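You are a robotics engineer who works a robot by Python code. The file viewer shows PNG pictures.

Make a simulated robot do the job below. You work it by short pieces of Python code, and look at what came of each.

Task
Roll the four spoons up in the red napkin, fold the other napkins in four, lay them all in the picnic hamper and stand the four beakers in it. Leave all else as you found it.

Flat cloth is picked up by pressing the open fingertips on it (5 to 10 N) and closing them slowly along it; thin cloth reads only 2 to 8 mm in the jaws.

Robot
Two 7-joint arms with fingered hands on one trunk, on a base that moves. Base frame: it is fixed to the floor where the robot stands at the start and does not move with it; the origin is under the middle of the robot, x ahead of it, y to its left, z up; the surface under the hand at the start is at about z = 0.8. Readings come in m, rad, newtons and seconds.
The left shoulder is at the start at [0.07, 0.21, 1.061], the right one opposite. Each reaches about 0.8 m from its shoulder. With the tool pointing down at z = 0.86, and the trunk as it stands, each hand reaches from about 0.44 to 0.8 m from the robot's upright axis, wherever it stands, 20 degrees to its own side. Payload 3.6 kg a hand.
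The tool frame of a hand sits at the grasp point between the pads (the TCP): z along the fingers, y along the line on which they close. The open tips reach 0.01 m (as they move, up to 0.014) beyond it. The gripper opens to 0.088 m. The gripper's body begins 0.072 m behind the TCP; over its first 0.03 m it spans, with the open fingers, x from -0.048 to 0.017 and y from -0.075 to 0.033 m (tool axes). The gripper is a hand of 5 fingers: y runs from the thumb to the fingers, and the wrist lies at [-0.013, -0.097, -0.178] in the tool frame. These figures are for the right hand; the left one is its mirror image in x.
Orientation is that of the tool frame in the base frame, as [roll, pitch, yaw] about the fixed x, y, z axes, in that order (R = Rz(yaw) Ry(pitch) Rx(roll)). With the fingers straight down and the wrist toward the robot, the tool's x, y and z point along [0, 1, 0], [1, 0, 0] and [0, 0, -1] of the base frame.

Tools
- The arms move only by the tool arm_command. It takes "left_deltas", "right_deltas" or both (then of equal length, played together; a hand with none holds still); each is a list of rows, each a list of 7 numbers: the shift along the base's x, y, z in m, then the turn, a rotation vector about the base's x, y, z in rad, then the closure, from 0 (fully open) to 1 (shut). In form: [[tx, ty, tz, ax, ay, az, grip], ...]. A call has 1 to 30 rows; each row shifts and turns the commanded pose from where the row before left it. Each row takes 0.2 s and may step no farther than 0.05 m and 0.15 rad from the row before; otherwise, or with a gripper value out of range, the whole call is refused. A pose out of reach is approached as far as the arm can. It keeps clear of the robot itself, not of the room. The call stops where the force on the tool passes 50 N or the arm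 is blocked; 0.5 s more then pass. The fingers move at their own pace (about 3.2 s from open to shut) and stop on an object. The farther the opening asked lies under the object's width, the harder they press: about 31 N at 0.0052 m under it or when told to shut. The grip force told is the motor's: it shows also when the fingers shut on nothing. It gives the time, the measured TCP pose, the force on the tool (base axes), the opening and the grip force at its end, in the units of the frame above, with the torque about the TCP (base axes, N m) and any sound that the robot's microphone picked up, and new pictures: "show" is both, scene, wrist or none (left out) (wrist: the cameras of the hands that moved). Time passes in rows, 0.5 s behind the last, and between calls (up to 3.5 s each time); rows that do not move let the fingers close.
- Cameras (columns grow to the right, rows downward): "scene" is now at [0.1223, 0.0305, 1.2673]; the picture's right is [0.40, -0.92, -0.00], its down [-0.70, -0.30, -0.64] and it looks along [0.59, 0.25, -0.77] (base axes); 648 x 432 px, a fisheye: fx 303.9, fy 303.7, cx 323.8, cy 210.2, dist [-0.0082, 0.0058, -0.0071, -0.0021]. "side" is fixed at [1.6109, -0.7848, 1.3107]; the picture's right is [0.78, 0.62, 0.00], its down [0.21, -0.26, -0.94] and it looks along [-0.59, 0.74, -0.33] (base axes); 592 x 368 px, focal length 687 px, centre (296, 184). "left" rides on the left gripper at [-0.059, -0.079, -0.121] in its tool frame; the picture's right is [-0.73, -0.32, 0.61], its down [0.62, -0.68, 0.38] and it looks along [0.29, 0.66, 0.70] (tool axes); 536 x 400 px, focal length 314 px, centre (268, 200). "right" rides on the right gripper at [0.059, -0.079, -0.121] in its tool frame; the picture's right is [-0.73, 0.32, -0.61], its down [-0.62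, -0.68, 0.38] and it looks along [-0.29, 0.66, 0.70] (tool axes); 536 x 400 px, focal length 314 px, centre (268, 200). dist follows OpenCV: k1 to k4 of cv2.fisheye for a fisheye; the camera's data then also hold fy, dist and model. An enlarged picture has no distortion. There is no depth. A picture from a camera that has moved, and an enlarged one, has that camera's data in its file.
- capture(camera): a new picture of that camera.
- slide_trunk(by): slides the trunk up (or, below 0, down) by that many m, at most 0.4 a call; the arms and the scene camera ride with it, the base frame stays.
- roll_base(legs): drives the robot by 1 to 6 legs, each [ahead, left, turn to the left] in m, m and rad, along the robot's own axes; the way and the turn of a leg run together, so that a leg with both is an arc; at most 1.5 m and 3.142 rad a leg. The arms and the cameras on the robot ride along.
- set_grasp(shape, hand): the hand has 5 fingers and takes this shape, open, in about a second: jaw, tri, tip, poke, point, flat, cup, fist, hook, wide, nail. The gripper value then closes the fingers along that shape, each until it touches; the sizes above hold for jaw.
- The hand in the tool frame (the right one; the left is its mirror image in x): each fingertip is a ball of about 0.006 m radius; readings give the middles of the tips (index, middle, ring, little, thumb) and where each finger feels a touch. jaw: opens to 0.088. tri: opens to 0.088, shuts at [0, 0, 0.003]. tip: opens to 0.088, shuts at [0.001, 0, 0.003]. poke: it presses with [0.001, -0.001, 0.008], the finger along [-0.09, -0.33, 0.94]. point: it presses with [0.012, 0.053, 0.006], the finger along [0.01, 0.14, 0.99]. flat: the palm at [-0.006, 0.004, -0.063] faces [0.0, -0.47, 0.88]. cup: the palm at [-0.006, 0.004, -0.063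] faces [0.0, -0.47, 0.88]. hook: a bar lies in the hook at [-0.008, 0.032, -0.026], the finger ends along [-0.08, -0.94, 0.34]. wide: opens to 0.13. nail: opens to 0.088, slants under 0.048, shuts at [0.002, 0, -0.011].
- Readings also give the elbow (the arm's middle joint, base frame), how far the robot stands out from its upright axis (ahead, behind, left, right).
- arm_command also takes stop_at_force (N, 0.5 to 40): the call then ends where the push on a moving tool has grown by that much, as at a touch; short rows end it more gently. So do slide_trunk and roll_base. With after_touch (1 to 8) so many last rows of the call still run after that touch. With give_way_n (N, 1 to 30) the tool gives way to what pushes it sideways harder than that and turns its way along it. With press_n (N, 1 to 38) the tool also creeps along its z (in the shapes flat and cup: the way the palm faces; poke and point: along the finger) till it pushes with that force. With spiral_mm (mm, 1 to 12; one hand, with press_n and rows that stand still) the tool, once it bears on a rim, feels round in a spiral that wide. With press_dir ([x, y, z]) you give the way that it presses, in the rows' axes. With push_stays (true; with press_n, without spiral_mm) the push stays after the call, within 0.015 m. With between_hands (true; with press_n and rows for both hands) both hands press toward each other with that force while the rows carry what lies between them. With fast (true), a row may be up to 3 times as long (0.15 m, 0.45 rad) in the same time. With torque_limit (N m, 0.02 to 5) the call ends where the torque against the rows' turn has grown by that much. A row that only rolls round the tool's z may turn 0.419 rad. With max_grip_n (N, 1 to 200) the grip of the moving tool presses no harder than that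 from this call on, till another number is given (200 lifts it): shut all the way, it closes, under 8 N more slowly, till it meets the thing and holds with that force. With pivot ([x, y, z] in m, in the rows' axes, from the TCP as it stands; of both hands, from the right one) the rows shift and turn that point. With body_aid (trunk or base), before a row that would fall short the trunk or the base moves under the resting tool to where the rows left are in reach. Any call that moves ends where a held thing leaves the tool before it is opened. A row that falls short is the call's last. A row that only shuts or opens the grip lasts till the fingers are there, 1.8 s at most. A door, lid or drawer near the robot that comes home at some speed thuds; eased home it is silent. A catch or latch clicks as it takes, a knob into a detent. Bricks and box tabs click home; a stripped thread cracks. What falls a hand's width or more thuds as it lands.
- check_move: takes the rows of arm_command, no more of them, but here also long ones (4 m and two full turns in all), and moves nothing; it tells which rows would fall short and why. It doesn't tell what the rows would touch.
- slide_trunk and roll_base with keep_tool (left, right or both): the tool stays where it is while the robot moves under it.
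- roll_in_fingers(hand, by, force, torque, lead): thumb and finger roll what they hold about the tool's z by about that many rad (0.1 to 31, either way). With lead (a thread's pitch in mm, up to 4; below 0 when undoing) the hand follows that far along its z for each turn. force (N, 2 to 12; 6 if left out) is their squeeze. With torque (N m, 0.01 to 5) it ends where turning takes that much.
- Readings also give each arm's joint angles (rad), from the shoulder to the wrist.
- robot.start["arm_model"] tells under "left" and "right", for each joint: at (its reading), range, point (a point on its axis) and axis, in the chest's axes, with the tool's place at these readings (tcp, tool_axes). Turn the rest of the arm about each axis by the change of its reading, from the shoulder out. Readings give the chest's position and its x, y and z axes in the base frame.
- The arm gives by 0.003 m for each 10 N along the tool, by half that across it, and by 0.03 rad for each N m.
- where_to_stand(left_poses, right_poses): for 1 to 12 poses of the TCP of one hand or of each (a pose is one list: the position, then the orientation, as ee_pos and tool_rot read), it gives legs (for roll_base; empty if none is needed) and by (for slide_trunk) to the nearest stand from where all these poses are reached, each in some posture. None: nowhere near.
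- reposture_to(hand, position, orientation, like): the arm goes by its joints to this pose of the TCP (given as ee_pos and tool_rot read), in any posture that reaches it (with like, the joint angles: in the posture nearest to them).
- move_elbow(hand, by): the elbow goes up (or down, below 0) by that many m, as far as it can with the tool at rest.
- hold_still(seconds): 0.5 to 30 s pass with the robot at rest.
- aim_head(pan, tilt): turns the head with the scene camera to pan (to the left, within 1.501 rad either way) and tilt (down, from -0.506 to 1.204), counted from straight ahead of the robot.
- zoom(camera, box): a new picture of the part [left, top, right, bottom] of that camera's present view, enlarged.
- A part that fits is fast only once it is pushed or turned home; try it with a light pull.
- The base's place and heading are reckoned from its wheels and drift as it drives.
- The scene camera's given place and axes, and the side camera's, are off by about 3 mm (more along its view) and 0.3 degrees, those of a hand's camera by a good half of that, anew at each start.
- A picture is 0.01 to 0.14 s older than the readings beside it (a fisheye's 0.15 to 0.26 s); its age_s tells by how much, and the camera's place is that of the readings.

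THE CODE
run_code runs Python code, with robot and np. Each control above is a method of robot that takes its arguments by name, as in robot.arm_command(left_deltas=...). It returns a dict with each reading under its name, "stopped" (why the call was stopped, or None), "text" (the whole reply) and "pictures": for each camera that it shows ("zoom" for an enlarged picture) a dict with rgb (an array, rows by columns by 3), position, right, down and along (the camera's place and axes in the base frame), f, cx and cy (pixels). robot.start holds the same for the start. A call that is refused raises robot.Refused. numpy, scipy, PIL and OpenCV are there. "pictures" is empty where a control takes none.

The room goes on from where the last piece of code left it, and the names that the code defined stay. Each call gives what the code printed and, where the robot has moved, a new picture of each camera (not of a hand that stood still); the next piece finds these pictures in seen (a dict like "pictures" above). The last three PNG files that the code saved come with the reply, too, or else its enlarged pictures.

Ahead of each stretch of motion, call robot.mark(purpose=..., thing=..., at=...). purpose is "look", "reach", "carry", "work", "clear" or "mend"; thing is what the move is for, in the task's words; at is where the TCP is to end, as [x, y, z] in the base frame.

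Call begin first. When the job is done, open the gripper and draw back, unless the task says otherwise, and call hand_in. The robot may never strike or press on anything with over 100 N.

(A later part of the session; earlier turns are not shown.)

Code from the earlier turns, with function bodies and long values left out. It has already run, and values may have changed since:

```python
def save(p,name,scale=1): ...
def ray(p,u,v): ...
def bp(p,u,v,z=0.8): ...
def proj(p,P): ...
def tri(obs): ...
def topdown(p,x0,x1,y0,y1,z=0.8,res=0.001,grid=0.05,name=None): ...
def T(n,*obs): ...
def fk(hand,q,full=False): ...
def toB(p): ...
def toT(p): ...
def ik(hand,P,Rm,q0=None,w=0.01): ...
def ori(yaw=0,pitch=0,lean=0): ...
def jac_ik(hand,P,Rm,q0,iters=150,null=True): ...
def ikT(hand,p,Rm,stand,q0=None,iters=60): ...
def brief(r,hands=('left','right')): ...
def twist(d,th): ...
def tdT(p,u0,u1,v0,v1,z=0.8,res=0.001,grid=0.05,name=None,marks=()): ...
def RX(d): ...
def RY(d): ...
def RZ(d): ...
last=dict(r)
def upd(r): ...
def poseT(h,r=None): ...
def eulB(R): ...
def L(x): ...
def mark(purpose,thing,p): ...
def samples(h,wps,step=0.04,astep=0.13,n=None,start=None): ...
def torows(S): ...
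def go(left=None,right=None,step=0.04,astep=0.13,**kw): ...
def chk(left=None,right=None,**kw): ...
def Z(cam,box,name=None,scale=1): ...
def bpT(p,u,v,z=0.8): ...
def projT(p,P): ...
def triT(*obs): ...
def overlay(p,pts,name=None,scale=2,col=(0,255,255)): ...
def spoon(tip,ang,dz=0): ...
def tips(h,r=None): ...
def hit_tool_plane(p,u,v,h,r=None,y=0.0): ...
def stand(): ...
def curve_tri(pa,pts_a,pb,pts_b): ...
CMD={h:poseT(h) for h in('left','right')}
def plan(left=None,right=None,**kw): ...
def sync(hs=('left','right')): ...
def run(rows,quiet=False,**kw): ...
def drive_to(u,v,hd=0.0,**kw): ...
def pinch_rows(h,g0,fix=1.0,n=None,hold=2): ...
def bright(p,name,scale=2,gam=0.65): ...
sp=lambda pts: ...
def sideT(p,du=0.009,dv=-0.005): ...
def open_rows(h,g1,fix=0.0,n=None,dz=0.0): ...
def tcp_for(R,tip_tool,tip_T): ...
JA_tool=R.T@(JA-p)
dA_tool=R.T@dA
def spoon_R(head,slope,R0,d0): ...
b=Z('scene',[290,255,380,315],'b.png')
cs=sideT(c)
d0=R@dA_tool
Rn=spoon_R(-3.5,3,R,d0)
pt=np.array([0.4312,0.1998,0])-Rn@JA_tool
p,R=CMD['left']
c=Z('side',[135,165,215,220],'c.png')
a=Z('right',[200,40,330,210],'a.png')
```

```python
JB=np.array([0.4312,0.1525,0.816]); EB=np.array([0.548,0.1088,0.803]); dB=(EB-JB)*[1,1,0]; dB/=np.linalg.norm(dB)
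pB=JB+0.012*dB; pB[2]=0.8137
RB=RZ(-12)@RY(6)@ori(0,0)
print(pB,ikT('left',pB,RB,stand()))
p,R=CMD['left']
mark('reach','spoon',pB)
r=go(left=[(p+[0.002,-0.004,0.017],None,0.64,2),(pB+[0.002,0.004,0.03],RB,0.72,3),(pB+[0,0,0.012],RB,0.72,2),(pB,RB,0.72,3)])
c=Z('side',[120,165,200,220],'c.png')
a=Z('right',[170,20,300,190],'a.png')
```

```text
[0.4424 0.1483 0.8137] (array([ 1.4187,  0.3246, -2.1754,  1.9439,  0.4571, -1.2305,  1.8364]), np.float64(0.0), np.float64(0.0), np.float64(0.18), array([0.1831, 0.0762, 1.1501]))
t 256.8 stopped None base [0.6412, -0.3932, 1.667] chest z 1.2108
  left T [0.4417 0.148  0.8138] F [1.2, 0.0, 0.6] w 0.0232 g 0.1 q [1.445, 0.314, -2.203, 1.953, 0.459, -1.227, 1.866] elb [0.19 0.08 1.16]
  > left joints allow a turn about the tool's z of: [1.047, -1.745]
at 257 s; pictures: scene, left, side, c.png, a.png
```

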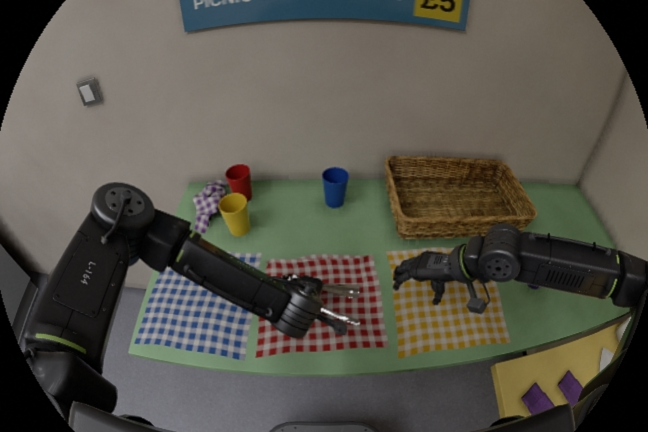

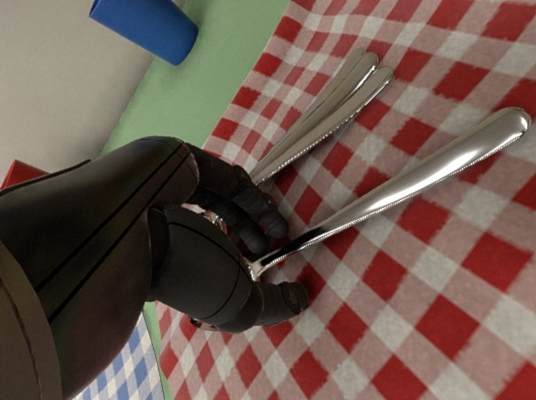

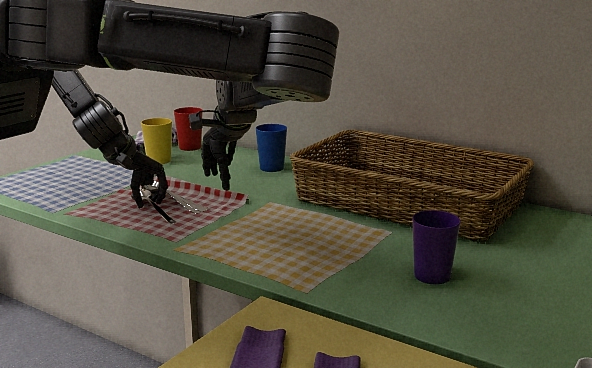

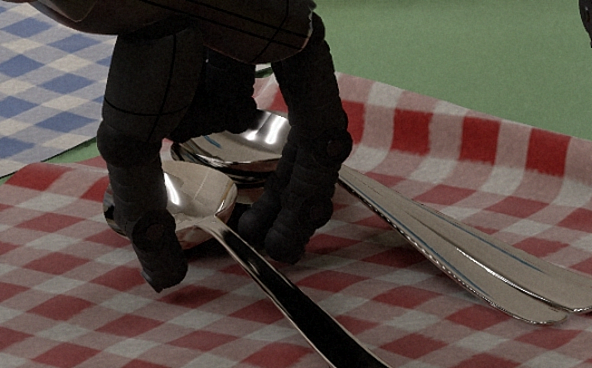

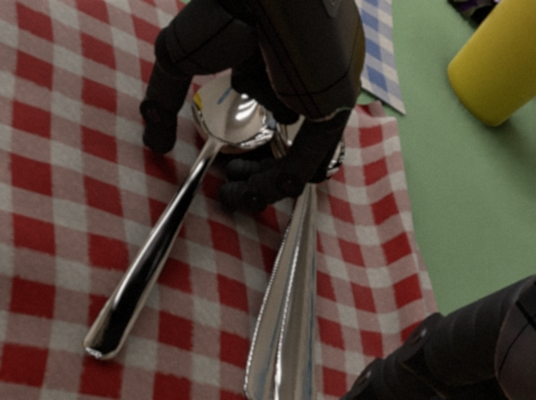

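```python
p,R=CMD['left']
mark('reach','spoon',p)
r=go(left=[(None,None,1.0,6),(None,None,1.0,2)],max_grip_n=5)
mark('carry','spoon',p+[0,0,0.034])
r=go(left=[(p+[0,-0.003,0.034],None,1.0,6)])
c=Z('side',[110,155,190,215],'c.png')
a=Z('right',[150,0,300,190],'a.png')
b=Z('scene',[280,265,380,345],'b.png')
```

```text
t 260.3 stopped None base [0.6412, -0.3932, 1.667] chest z 1.2108
  left T [0.4417 0.148  0.8137] F [1.4, -0.3, 0.5] w 0.0057 g 4.9 q [1.445, 0.314, -2.203, 1.953, 0.459, -1.227, 1.868] elb [0.19 0.08 1.16]
  > left_touch: [-, -, -, -, [0.0004, 0.0017, -0.0014]]
  > left joints allow a turn about the tool's z of: [1.047, -1.745]
t 262.0 stopped None base [0.6412, -0.3932, 1.667] chest z 1.211
  left T [0.4417 0.1448 0.8482] F [1.2, -0.2, -0.9] w 0.0046 g 3.0 q [1.524, 0.335, -2.175, 2.042, 0.529, -1.264, 1.854] elb [0.18 0.08 1.18]
  > left joints allow a turn about the tool's z of: [1.047, -1.745]
at 262 s; pictures: scene, left, side, c.png, a.png, b.png
```

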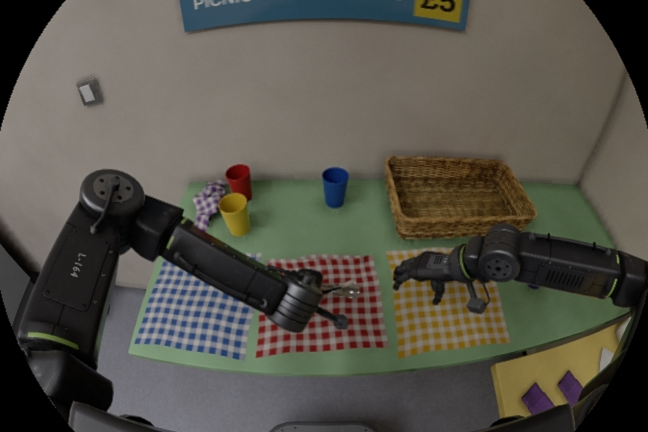

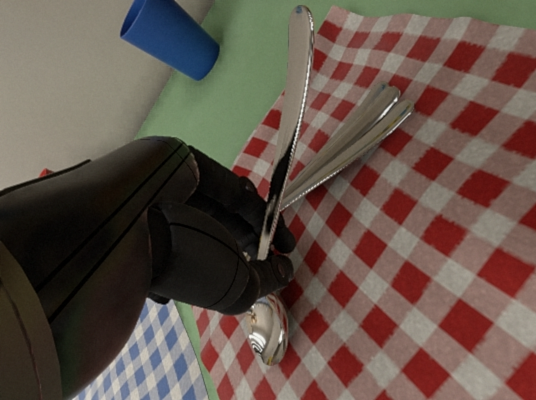

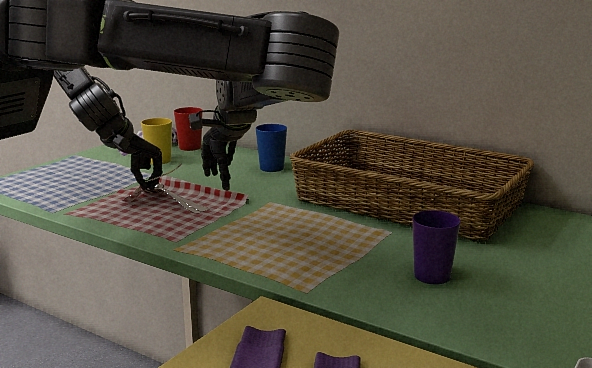

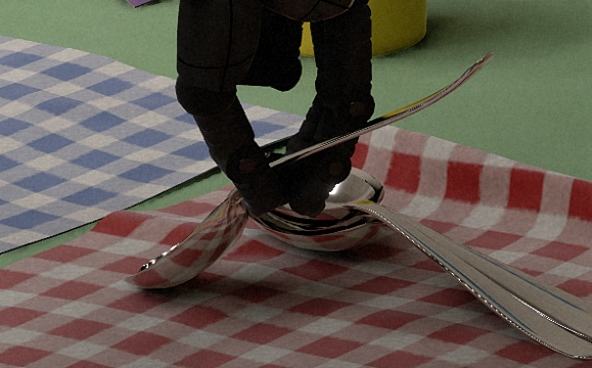

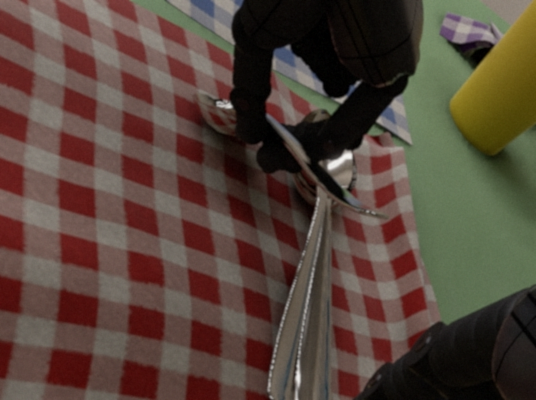

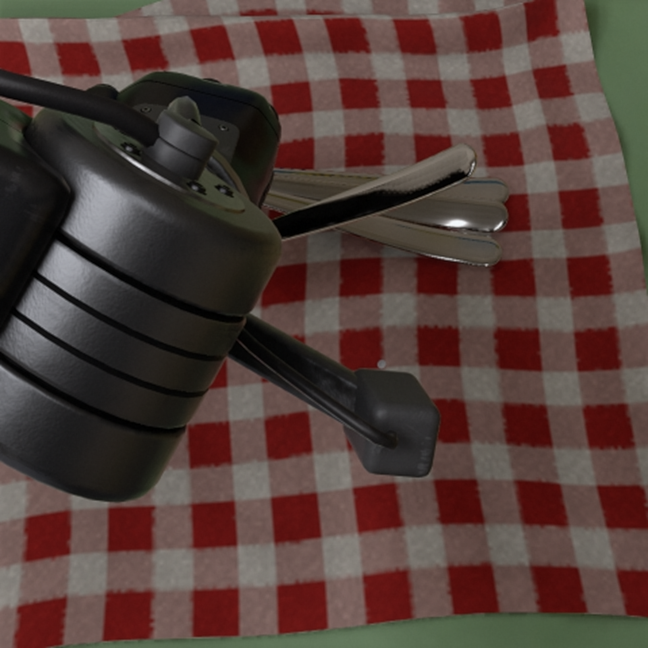

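```python
cs=sideT(c); l=robot.capture(camera='left')['pictures']['left']
Eb=triT((a,386,217),(cs,490,57),(b,474,158),(l,302,7)); print('end',Eb)
Tb=triT((a,199,95),(cs,128,278),(l,269,365)); print('tip',Tb)
d=Eb[0]-Tb[0]; print(np.linalg.norm(d),np.degrees(np.arctan2(d[1],d[0])),np.degrees(np.arcsin(d[2]/np.linalg.norm(d))))
print(tips('left'))
c2=Z('side',[122,175,162,205],'c2.png'); l2=Z('left',[200,200,340,380],'l2.png'); a2=Z('right',[190,30,270,100],'a2.png')
```

```text
end (array([0.5307, 0.1554, 0.9056]), array([0.0011, 0.0008, 0.0021, 0.001 ]))
tip (array([0.3797, 0.1342, 0.8068]), array([0.0023, 0.0011, 0.0018]))
0.18177507914205718 7.9902990734833095 32.942208764955694
[[0.4506 0.1506 0.845 ]
 [0.4357 0.1535 0.8458]
 [0.4257 0.143  0.9018]
 [0.4155 0.1445 0.907 ]
 [0.4405 0.1414 0.8465]]
at 262 s; pictures: c2.png, l2.png, a2.png
```

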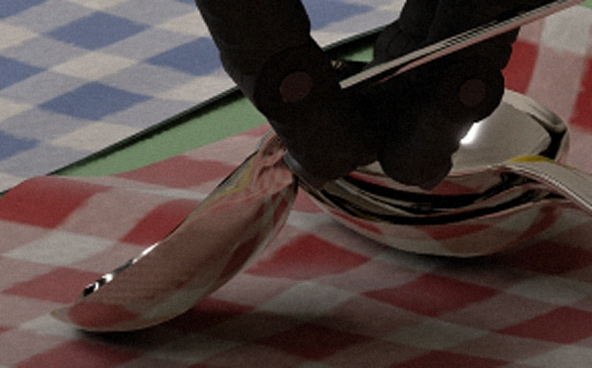

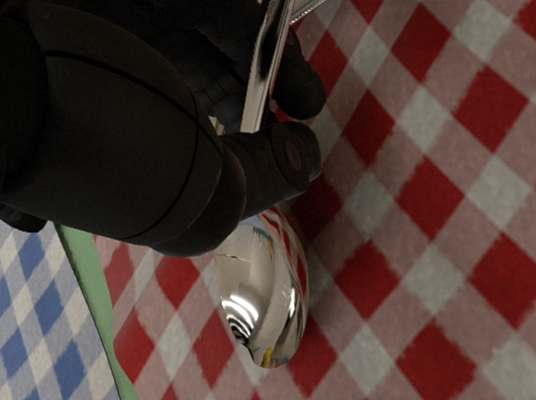

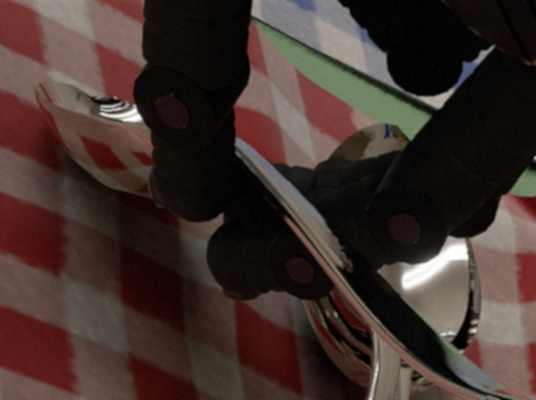

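```python
p,R=CMD['left']
pm,Rm=poseT('left')
TB_tool=Rm.T@(Tb[0]-pm); EB_tool=Rm.T@(Eb[0]-pm); dB_tool=(EB_tool-TB_tool)/np.linalg.norm(EB_tool-TB_tool)
d0=R@dB_tool
for sl in (33,25,18):
  for roll in (0,15,25):
    Rn=RZ(-8)@RY(-sl)@RX(roll)@RY(32.9)@RZ(-8)@R
    print(sl,roll,np.round(Rn[:,2],2),ikT('left',[0.44,0.19,0.87],Rn,stand(),np.array(last['left_joint angles'])))
print(robot.start['arm_model']['left'] if 0 else [j['range'] for j in robot.start['arm_model']['left']['joints']] if 'joints' in robot.start['arm_model']['left'] else robot.start['arm_model']['left'])
```

```text
33 0 [-0.09  0.05 -0.99] (array([ 1.4849,  0.4857, -2.0233,  1.9513,  0.5707, -1.0067,  1.3721]), np.float64(0.0), np.float64(0.0), np.float64(0.41), array([0.1381, 0.0647, 1.1745]))
33 15 [-0.08  0.25 -0.96] (array([ 1.4593,  0.4269, -2.1122,  2.0236,  0.2528, -1.2473,  1.7084]), np.float64(0.0), np.float64(0.0), np.float64(0.17), array([0.1538, 0.0695, 1.1644]))
33 25 [-0.09  0.38 -0.92] (array([ 1.5668,  0.2532, -2.3278,  2.0271,  0.1867, -1.4137,  2.0498]), np.float64(0.0), np.float64(0.0), np.float64(0.0), array([0.2017, 0.0858, 1.1904]))
25 0 [-0.23  0.07 -0.97] (array([ 1.576 ,  0.3633, -2.1197,  1.925 ,  0.643 , -1.0914,  1.3969]), np.float64(0.0), np.float64(0.0), np.float64(0.32), array([0.1723, 0.0791, 1.1979]))
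25 15 [-0.21  0.27 -0.94] (array([ 1.596 ,  0.2625, -2.2602,  1.9942,  0.3779, -1.3031,  1.7751]), np.float64(0.0), np.float64(0.0), np.float64(0.11), array([0.2001, 0.086 , 1.2006]))
25 25 [-0.22  0.4  -0.89] (array([ 1.7207,  0.012 , -2.5017,  1.9953,  0.3833, -1.4137,  2.1784]), np.float64(0.0), np.float64(0.0), np.float64(0.0), array([0.2717, 0.0908, 1.2343]))
18 0 [-0.34  0.08 -0.94] (array([ 1.6481,  0.2434, -2.2023,  1.891 ,  0.7236, -1.1452,  1.4157]), np.float64(0.0), np.float64(0.0), np.float64(0.27), array([0.2069, 0.0874, 1.2178]))
18 15 [-0.33  0.28 -0.9 ] (array([ 1.6759,  0.1214, -2.3509,  1.9593,  0.4949, -1.3335,  1.8008]), np.float64(0.0), np.float64(0.0), np.float64(0.08), array([0.2414, 0.0912, 1.2234]))
18 25 [-0.32  0.41 -0.85] (array([ 1.772 , -0.1284, -2.5647,  1.9601,  0.5158, -1.4137,  2.1764]), np.float64(0.0), np.float64(0.0), np.float64(0.0), array([0.3131, 0.085 , 1.2481]))
{'at': [-0.60598, 0.10629, -0.20804, 1.36171, 0.48747, -0.64839, 0.50423], 'range': [[-1.15192, 2.96706], [-0.40143, 2.56563], [-2.56563, 2.56563], [0.03491, 2.51327], [-2.86234, 2.86234], [-1.41372, 1.41372], [-3.00197, 3.00197]], 'point': [[0.0687, 0.1424, 0.0002], [0.0687, 0.2103, 0.0002], [0.0166, 0.2201, -0.0751], [-0.0817, 0.2369, -0.2674], [-0.0412, 0.2245, -0.3554], [0.089, 0.189, -0.5003], [0.0932, 0.1704, -0.5519]], 'axis': [[0.0, -1.0, 0.0], [0.8227, 0.0, -0.5685], [0.5653, -0.1062, 0.8181], [-0.229, -0.9729, 0.032], [-0.6578, 0.1789, 0.7316], [0.1337, -0.9282, 0.3472], [-0.0768, 0.3396, 0.9374]], 'slides': [False, False, False, False, False, False, False], 'tcp': [0.0882, 0.0945, -0.6798], 'tool_axes': [[-0.5944, 0.7393, -0.3165], [0.6855, 0.26, -0.68], [-0.4205, -0.6211, -0.6614]]}
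at 262 s; pictures: none, as the robot has not moved
```

```python
Rn=spoon_R(-2,22,R,d0)
pt=p+[0,0.006,0.018]
print('tip pred',pt+Rn@TB_tool)
mark('carry','spoon',pt)
r=go(left=[(pt,Rn,1.0,7)])
c=Z('side',[110,155,190,215],'c.png')
a=Z('right',[150,0,320,170],'a.png')
```

```text
tip pred [0.3728 0.1518 0.837 ]
t 263.9 stopped None base [0.6412, -0.3932, 1.667] chest z 1.2105
  left T [0.4415 0.1514 0.8663] F [1.1, -0.5, 0.0] w 0.0049 g 2.9 q [1.632, 0.253, -2.204, 2.019, 0.675, -1.253, 1.627] elb [0.2  0.09 1.21]
  > left joints allow a turn about the tool's z of: [0.873, -1.222]
at 264 s; pictures: scene, left, side, c.png, a.png
```

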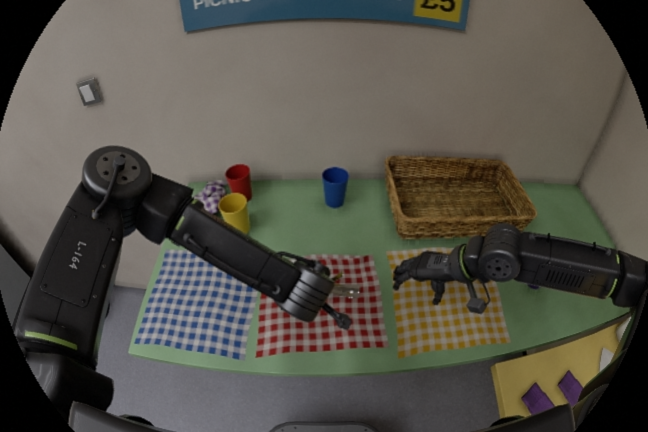

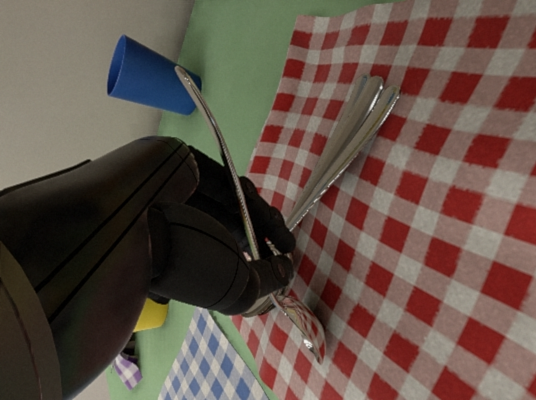

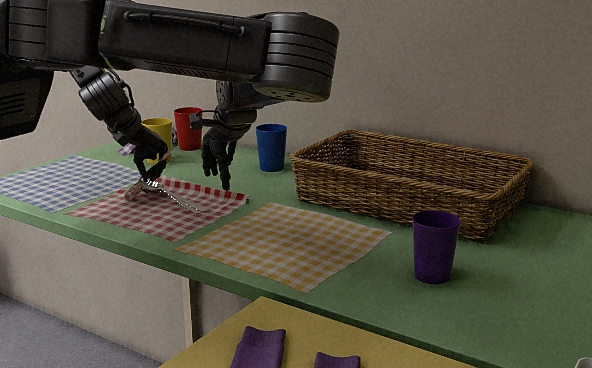

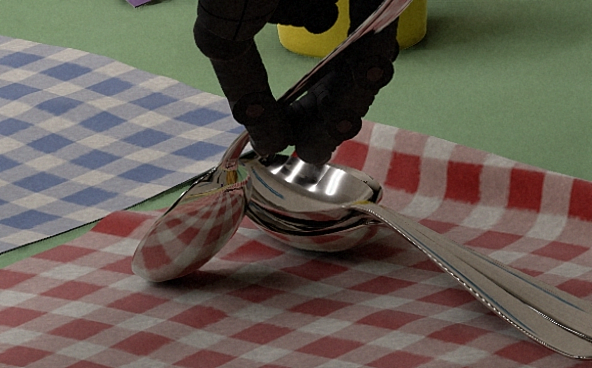

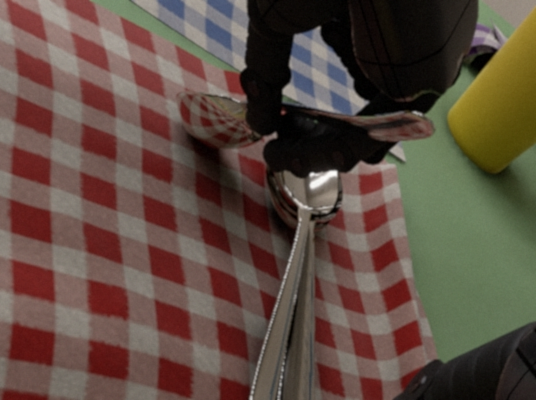

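```python
l=robot.capture(camera='left')['pictures']['left']; c=Z('side',[110,145,190,215],'c.png'); cs=sideT(c)
Eb=triT((a,433,127),(l,177,67)); print('end',Eb)
Tb=triT((a,179,96),(l,321,365)); print('tip',Tb)
d=Eb[0]-Tb[0]; print(np.linalg.norm(d),np.degrees(np.arctan2(d[1],d[0])),np.degrees(np.arcsin(d[2]/np.linalg.norm(d))))
print(tips('left'))
l2=Z('left',[200,220,360,380],'l2.png')
```

```text
end (array([0.5072, 0.1589, 0.9347]), array([0.0008, 0.0008]))
tip (array([0.381 , 0.1358, 0.8138]), array([0.0011, 0.0011]))
0.17625212247185143 10.350407787709566 43.286199349074785
[[0.4505 0.1555 0.8613]
 [0.4367 0.161  0.8649]
 [0.436  0.152  0.922 ]
 [0.4274 0.1553 0.929 ]
 [0.4394 0.1482 0.865 ]]
at 264 s; pictures: c.png, l2.png
```

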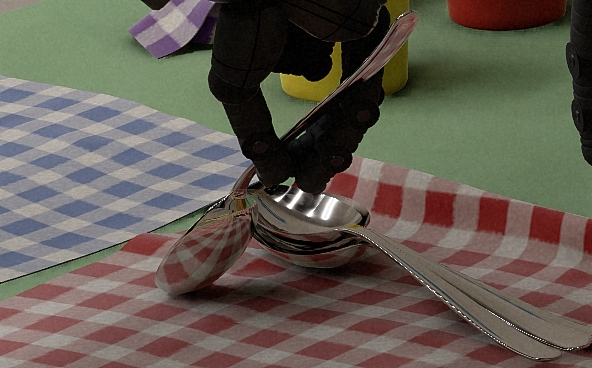

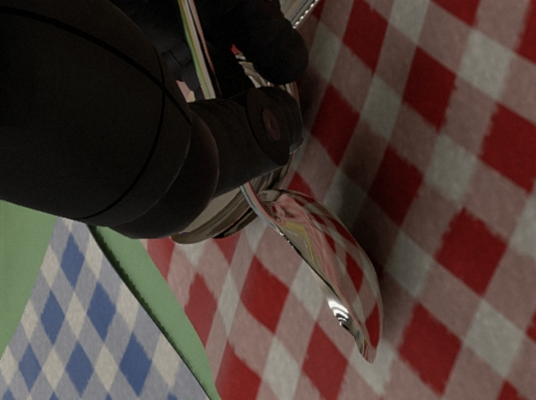

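```python
p,R=CMD['left']; pm,Rm=poseT('left')
TB_tool=Rm.T@(Tb[0]-pm); EB_tool=Rm.T@(Eb[0]-pm)
Rn=RZ(-7)@R
pt=np.array([0.384,0.204,0.838])-Rn@TB_tool
print(pt,ikT('left',pt,Rn,stand(),np.array(last['left_joint angles'])))
mark('carry','spoon',pt)
r=go(left=[(p+[0,0.004,0.022],None,1.0,5),(pt,Rn,1.0,9)])
c=Z('side',[115,140,205,215],'c.png')
a=Z('right',[190,0,370,170],'a.png')
```

```text
[0.4459 0.2122 0.8905] (array([ 1.6472,  0.3124, -2.1208,  1.8584,  0.7556, -1.0722,  1.3057]), np.float64(0.0), np.float64(0.0), np.float64(0.34), array([0.1877, 0.0834, 1.2187]))
t 267.1 stopped stopped in row 14 (left hand): the held thing left the tool; the commanded pose is now the measured one base [0.6412, -0.3932, 1.667] chest z 1.2124
  left T [0.4453 0.2118 0.891 ] F [0.9, -0.2, 1.1] w 0.003 g 2.9 q [1.696, 0.286, -2.178, 1.866, 0.77, -1.042, 1.363] elb [0.19 0.08 1.23]
  > left_touch: [-, [0.0061, 0.0004, 0.0012], -, -, [0.0022, 0.0001, -0.0001]]
  > left joints allow a turn about the tool's z of: [0.698, -1.396]
  > stopped in row 14 (left hand): the held thing left the tool; the commanded pose is now the measured one
at 267 s; pictures: scene, left, side, c.png, a.png
```

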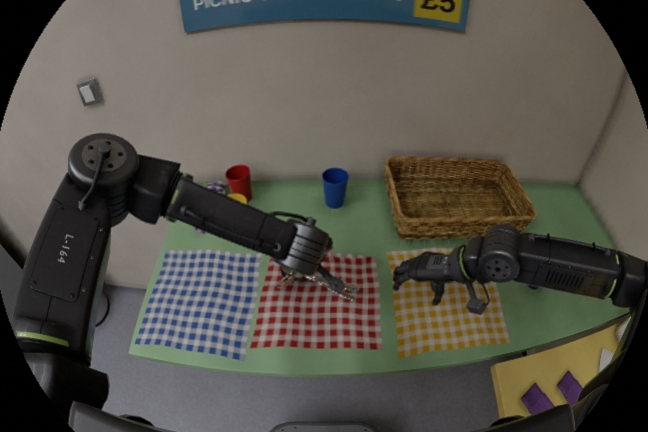

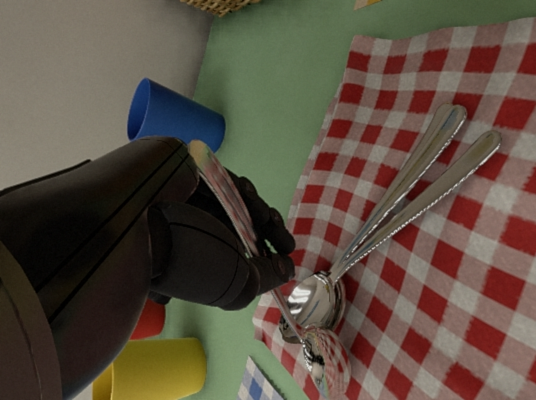

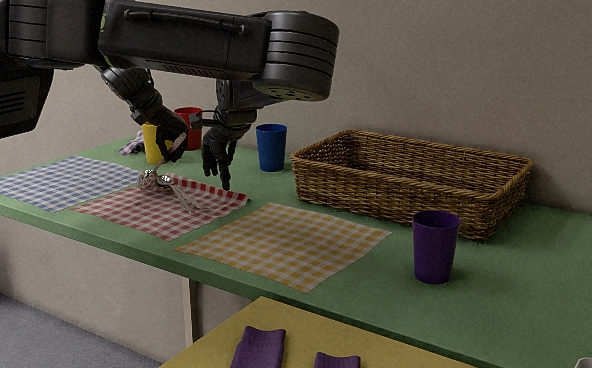

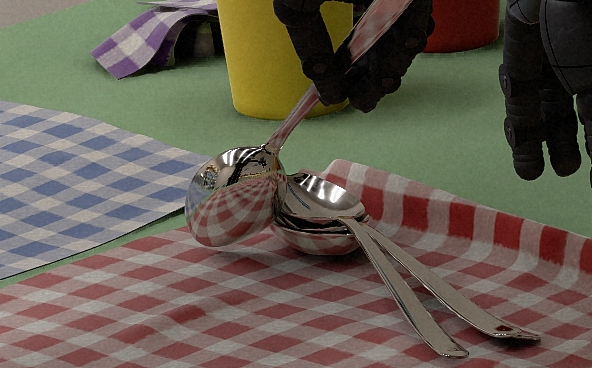

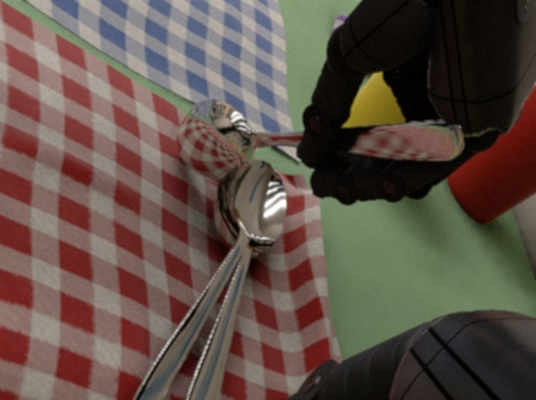

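```python
l2=Z('left',[230,220,410,400],'l2.png'); c2=Z('side',[132,158,178,198],'c2.png'); b=Z('scene',[240,235,400,365],'b.png')
l=robot.capture(camera='left')['pictures']['left']
print(tips('left'))
print('end',triT((a,463,143),(l,196,143)))
print('junc',triT((a,253,142),(sideT(c),273,147),(l,301,333)))
```

```text
[[0.4535 0.2145 0.8856]
 [0.4421 0.2213 0.8905]
 [0.44   0.2133 0.9467]
 [0.4318 0.2176 0.9537]
 [0.4443 0.2089 0.8899]]
end (array([0.4893, 0.2154, 0.9456]), array([0.0002, 0.0002]))
junc (array([0.402 , 0.2108, 0.8547]), array([0.0036, 0.0017, 0.002 ]))
at 267 s; pictures: l2.png, c2.png, b.png
```

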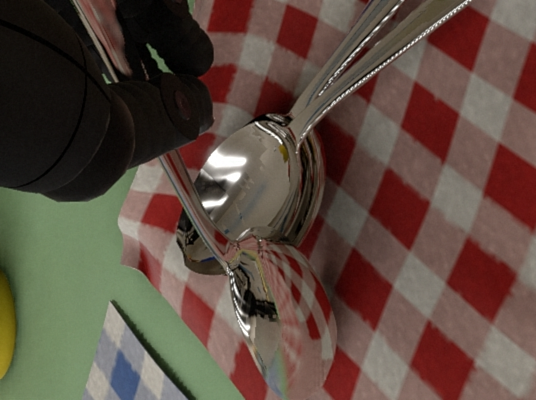

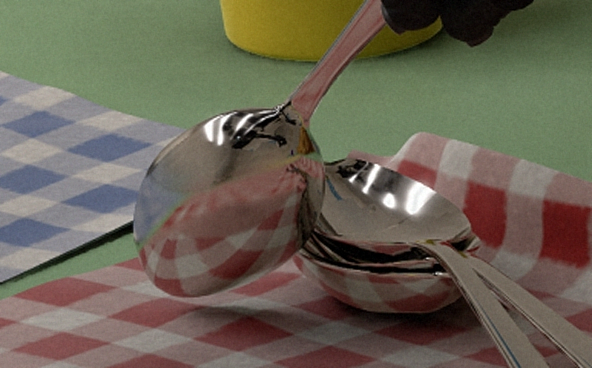

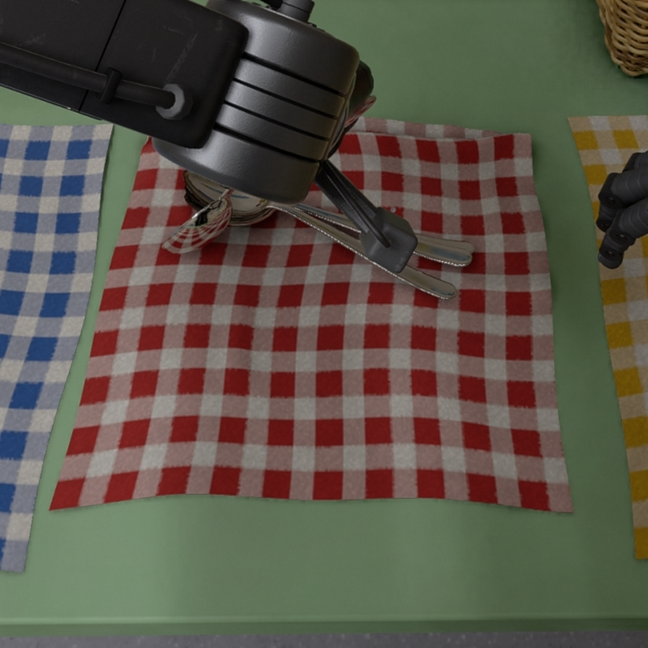

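```python
p,R=CMD['left']; print(R)
q0=np.array(last['left_joint angles'])
for yaw in (-30,-40,-50):
  for pit in (15,25,32):
    for tl in (5,17):
        Rn=RZ(yaw)@RY(tl)@RX(pit)@ori(0,0)
        print(yaw,pit,tl,ikT('left',[0.472,0.112,0.83],Rn,stand(),q0)[1:4])
im=tdT(b,0.28,0.66,-0.02,0.33,z=0.803,res=0.0005,name='td.png')
```

```text
[[-0.8337  0.4773 -0.2777]
 [ 0.4758  0.8762  0.0773]
 [ 0.2802 -0.0677 -0.9576]]
-30 15 5 (np.float64(0.0), np.float64(0.0), np.float64(0.22))
-30 15 17 (np.float64(0.0), np.float64(0.0), np.float64(0.0))
-30 25 5 (np.float64(0.0), np.float64(0.0), np.float64(0.33))
-30 25 17 (np.float64(0.0), np.float64(0.0), np.float64(0.31))
-30 32 5 (np.float64(0.0), np.float64(0.0), np.float64(0.42))
-30 32 17 (np.float64(0.0), np.float64(0.0), np.float64(0.4))
-40 15 5 (np.float64(0.0), np.float64(0.0), np.float64(0.4))
-40 15 17 (np.float64(0.0), np.float64(0.0), np.float64(0.22))
-40 25 5 (np.float64(0.0), np.float64(0.0), np.float64(0.41))
-40 25 17 (np.float64(0.0), np.float64(0.0), np.float64(0.38))
-40 32 5 (np.float64(0.0), np.float64(0.0), np.float64(0.45))
-40 32 17 (np.float64(0.0), np.float64(0.0), np.float64(0.44))
-50 15 5 (np.float64(0.0), np.float64(0.0), np.float64(0.42))
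-50 15 17 (np.float64(0.0), np.float64(0.0), np.float64(0.4))
-50 25 5 (np.float64(0.0), np.float64(0.0), np.float64(0.44))
-50 25 17 (np.float64(0.0), np.float64(0.0), np.float64(0.42))
-50 32 5 (np.float64(0.0), np.float64(0.0), np.float64(0.48))
-50 32 17 (np.float64(0.0), np.float64(0.0), np.float64(0.46))
at 267 s; pictures: td.png
```

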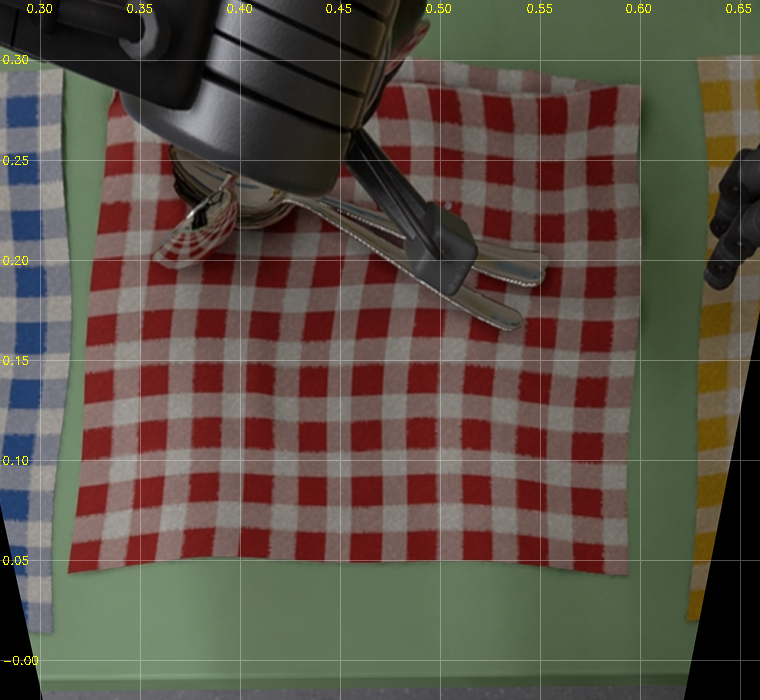

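```python
p,R=CMD['left']
R1=RZ(-32)@RY(13)@RX(10)@ori(0,0); R2=RZ(-32)@RY(8)@RX(26)@ori(0,0)
p1=np.array([0.451,0.165,0.880]); p2=np.array([0.462,0.135,0.858]); p3=np.array([0.470,0.124,0.835])
mark('mend','spoon',p3)
r=go(left=[(p1,R1,1.0,5),(p2,R2,1.0,5),(p3,R2,1.0,4)])
c=Z('side',[110,150,200,220],'c.png')
a=Z('right',[120,0,330,200],'a.png')
```

```text
t 270.4 stopped None base [0.6412, -0.3932, 1.667] chest z 1.213
  left T [0.4693 0.1235 0.8355] F [2.3, 2.3, 2.7] w 0.0008 g 3.1 q [1.126, 0.532, -2.1, 2.098, -0.396, -1.204, 1.669] elb [0.12 0.03 1.08]
  > left joints allow a turn about the tool's z of: [3.665, -1.396]
at 270 s; pictures: scene, left, side, c.png, a.png
```

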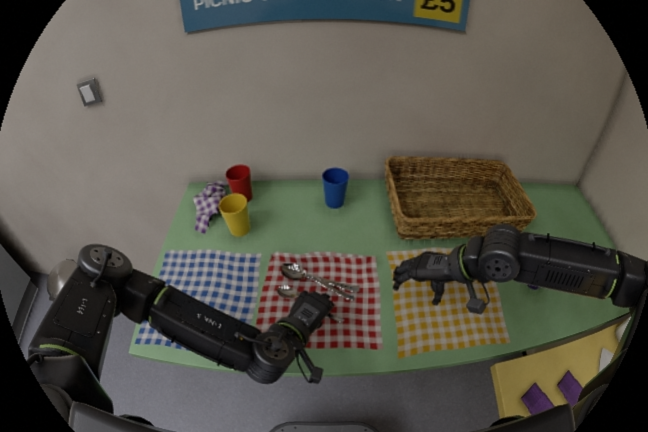

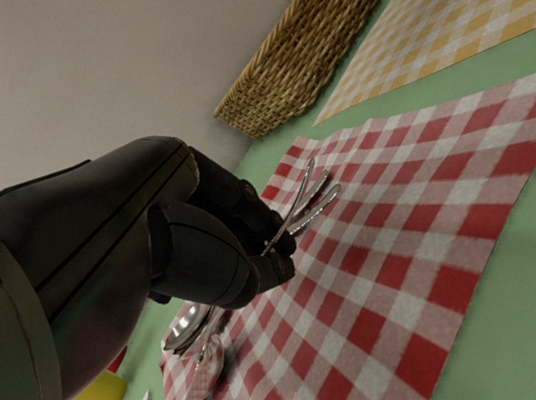

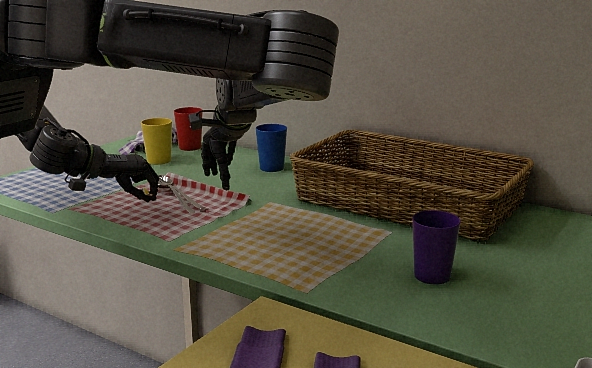

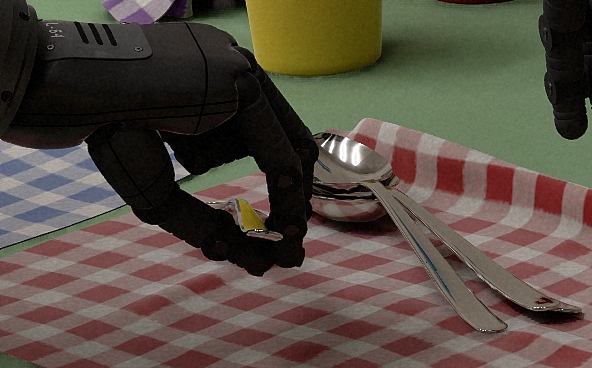

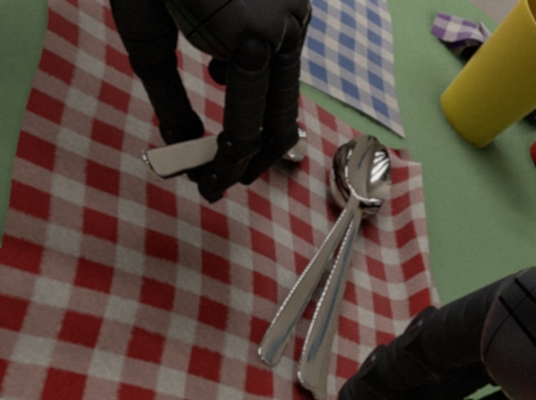

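```python
p,R=CMD['left']
R3=RZ(-30)@RY(6)@RX(8)@ori(0,0)
p4=np.array([0.474,0.128,0.817])
mark('mend','spoon',p4)
r=go(left=[(p4,R3,1.0,4),(None,None,0.86,3),(p4+[0,0,0.002],RZ(-28)@RY(6)@RX(2)@ori(0,0),0.66,4)])
c=Z('side',[110,160,200,220],'c.png')
a=Z('right',[120,0,330,200],'a.png')
l=robot.capture(camera='left')['pictures']['left']; bright(l,'l.png',2)
```

```text
t 273.5 stopped None base [0.6412, -0.3932, 1.667] chest z 1.2122
  left T [0.4741 0.1275 0.819 ] F [1.1, 1.0, 1.2] w 0.0289 g 0.1 q [1.241, 0.408, -1.993, 2.0, 0.295, -1.199, 1.497] elb [0.16 0.05 1.11]
  > left joints allow a turn about the tool's z of: [1.047, -1.571]
at 274 s; pictures: scene, left, side, c.png, a.png, l.png
```

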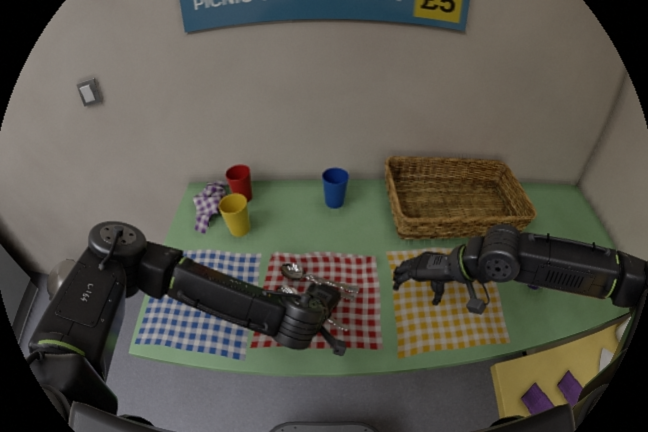

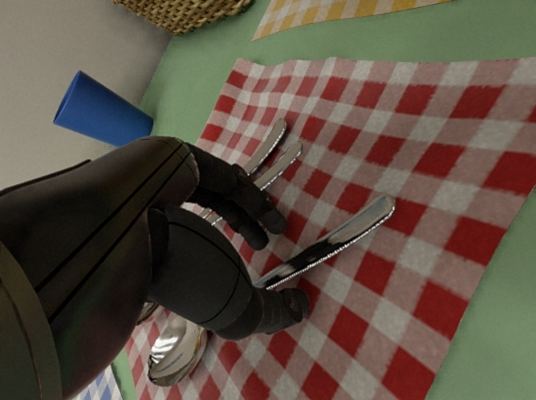

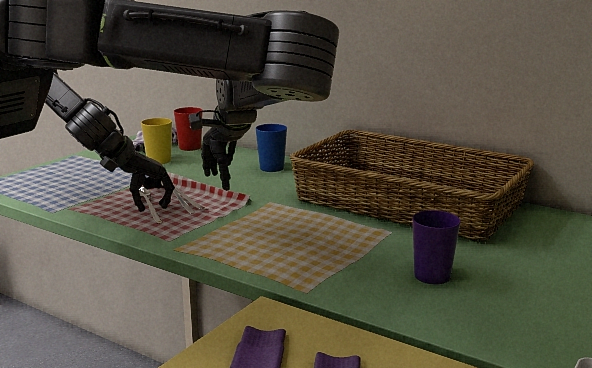

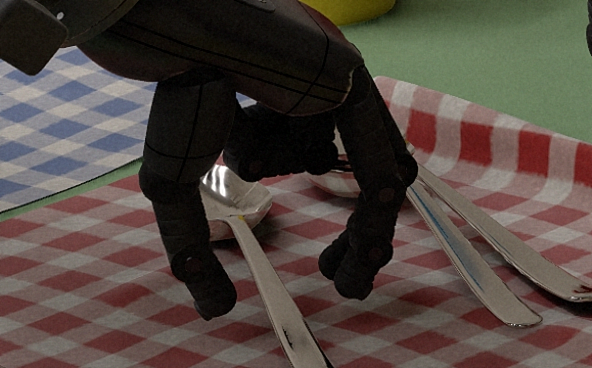

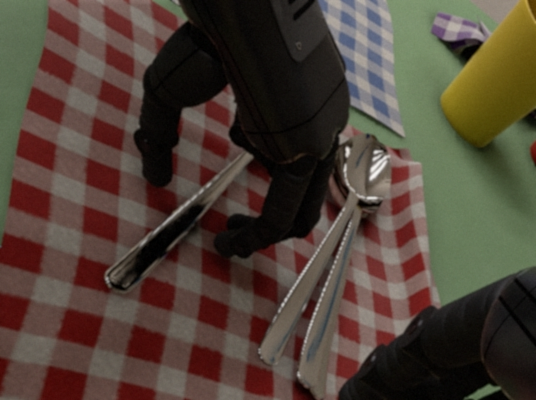

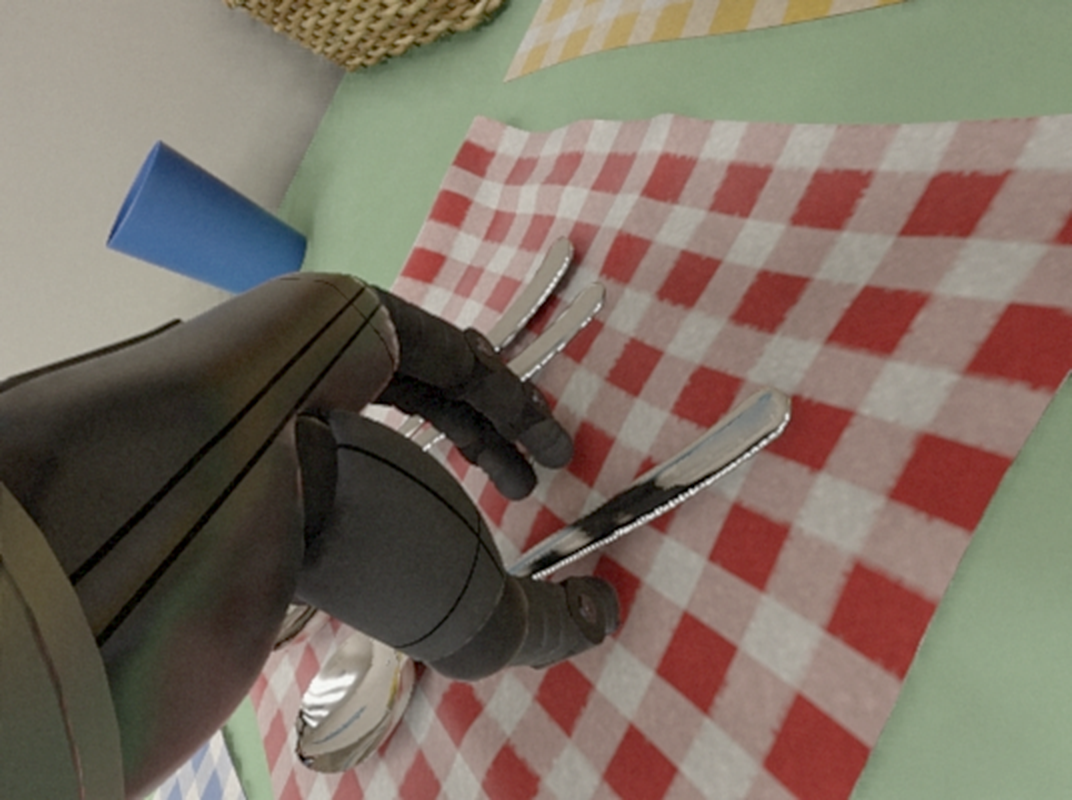

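```python
cs=sideT(c)
EB=triT((a,112,284),(l,393,199))[0]; print('end',triT((a,112,284),(l,393,199)))
print('junc side',bpT(cs,238,220,0.8185),bpT(cs,238,220,0.816))
print('tip',bpT(l,151,381,0.816))
print('handle pts',[np.round(bpT(a,247,157,z),4) for z in(0.814,0.817)], [np.round(bpT(l,258,287,z),4) for z in (0.812,0.816)])
b=Z('scene',[265,245,365,345],'b.png')
print('stack J',triT((a,355,200),(cs,411,175)),'A end',triT((a,266,364),(cs,527,324)))
```

```text
end (array([0.5235, 0.0951, 0.8035]), array([0.0008, 0.0008]))
junc side [0.4232 0.1587 0.8185] [0.4181 0.1635 0.816 ]
tip [0.364  0.1837 0.816 ]
handle pts [array([0.4262, 0.1547, 0.814 ]), array([0.4298, 0.153 , 0.817 ])] [array([0.4552, 0.1389, 0.812 ]), array([0.4567, 0.1349, 0.816 ])]
stack J (array([0.4332, 0.2243, 0.8192]), array([0.0055, 0.0055])) A end (array([0.5431, 0.1675, 0.8044]), array([0.0008, 0.0008]))
at 274 s; pictures: b.png
```

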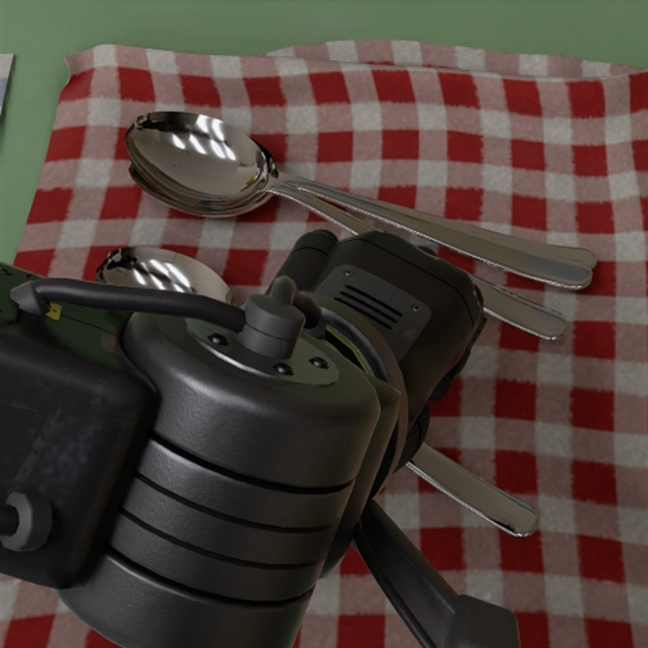

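```python
p,R=poseT('left'); print(p); print(tips('left')); print((tips('left')-p)@R)
c2=Z('side',[135,180,175,210],'c2.png')
```

```text
[0.4741 0.1275 0.819 ]
[[0.4895 0.1437 0.8159]
 [0.4775 0.1498 0.8175]
 [0.456  0.1278 0.8662]
 [0.4476 0.131  0.8734]
 [0.4632 0.1086 0.8154]]
[[-0.0063  0.0214  0.0032]
 [ 0.0072  0.0212  0.003 ]
 [ 0.0211 -0.0066 -0.0455]
 [ 0.0307 -0.0075 -0.0517]
 [ 0.0004 -0.0219  0.0029]]
at 274 s; pictures: c2.png
```

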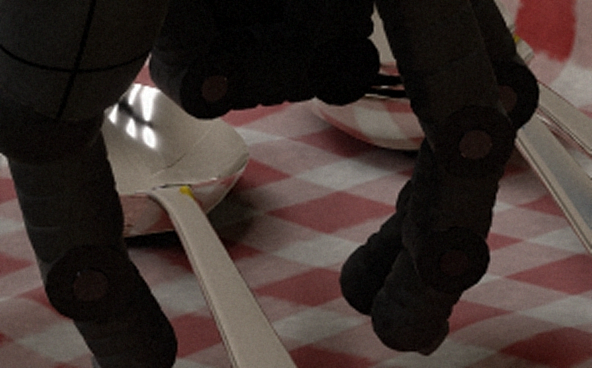

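```python
hd=np.radians(-31); dB=np.array([np.cos(hd),np.sin(hd),0])
pB=EB-0.1138*dB; pB[2]=0.8121
RB=RZ(-20)@RY(3)@ori(0,0)
mark('reach','spoon',pB)
r=go(left=[(pB+0.014*dB+[0,0,0.003],RB,0.68,4),(pB,RB,0.72,3),(None,None,1.0,7),(None,None,1.0,2)],max_grip_n=5)
p,R=poseT('left'); print((tips('left')-p)@R)
c=Z('side',[120,170,180,215],'c.png')
a=Z('right',[150,10,300,160],'a.png')
l=robot.capture(camera='left')['pictures']['left']; bright(l,'l.png',2)
```

```text
t 279.6 stopped None base [0.6412, -0.3932, 1.667] chest z 1.212
  left T [0.4259 0.1534 0.8121] F [1.0, 0.5, 1.0] w 0.0054 g 4.7 q [1.246, 0.538, -1.972, 1.972, 0.353, -1.117, 1.527] elb [0.12 0.04 1.11]
  > left_touch: [[-0.0063, 0.0041, -0.0031], [0.0059, 0.0054, -0.0039], -, -, [-0.0004, 0.0005, -0.002]]
  > left joints allow a turn about the tool's z of: [0.873, -0.349]
[[-0.0067  0.0063  0.0014]
 [ 0.0065  0.006   0.0023]
 [ 0.0212 -0.0053 -0.0527]
 [ 0.0304 -0.0053 -0.0576]
 [-0.0005 -0.0033  0.0013]]
at 280 s; pictures: scene, left, side, c.png, a.png, l.png
```

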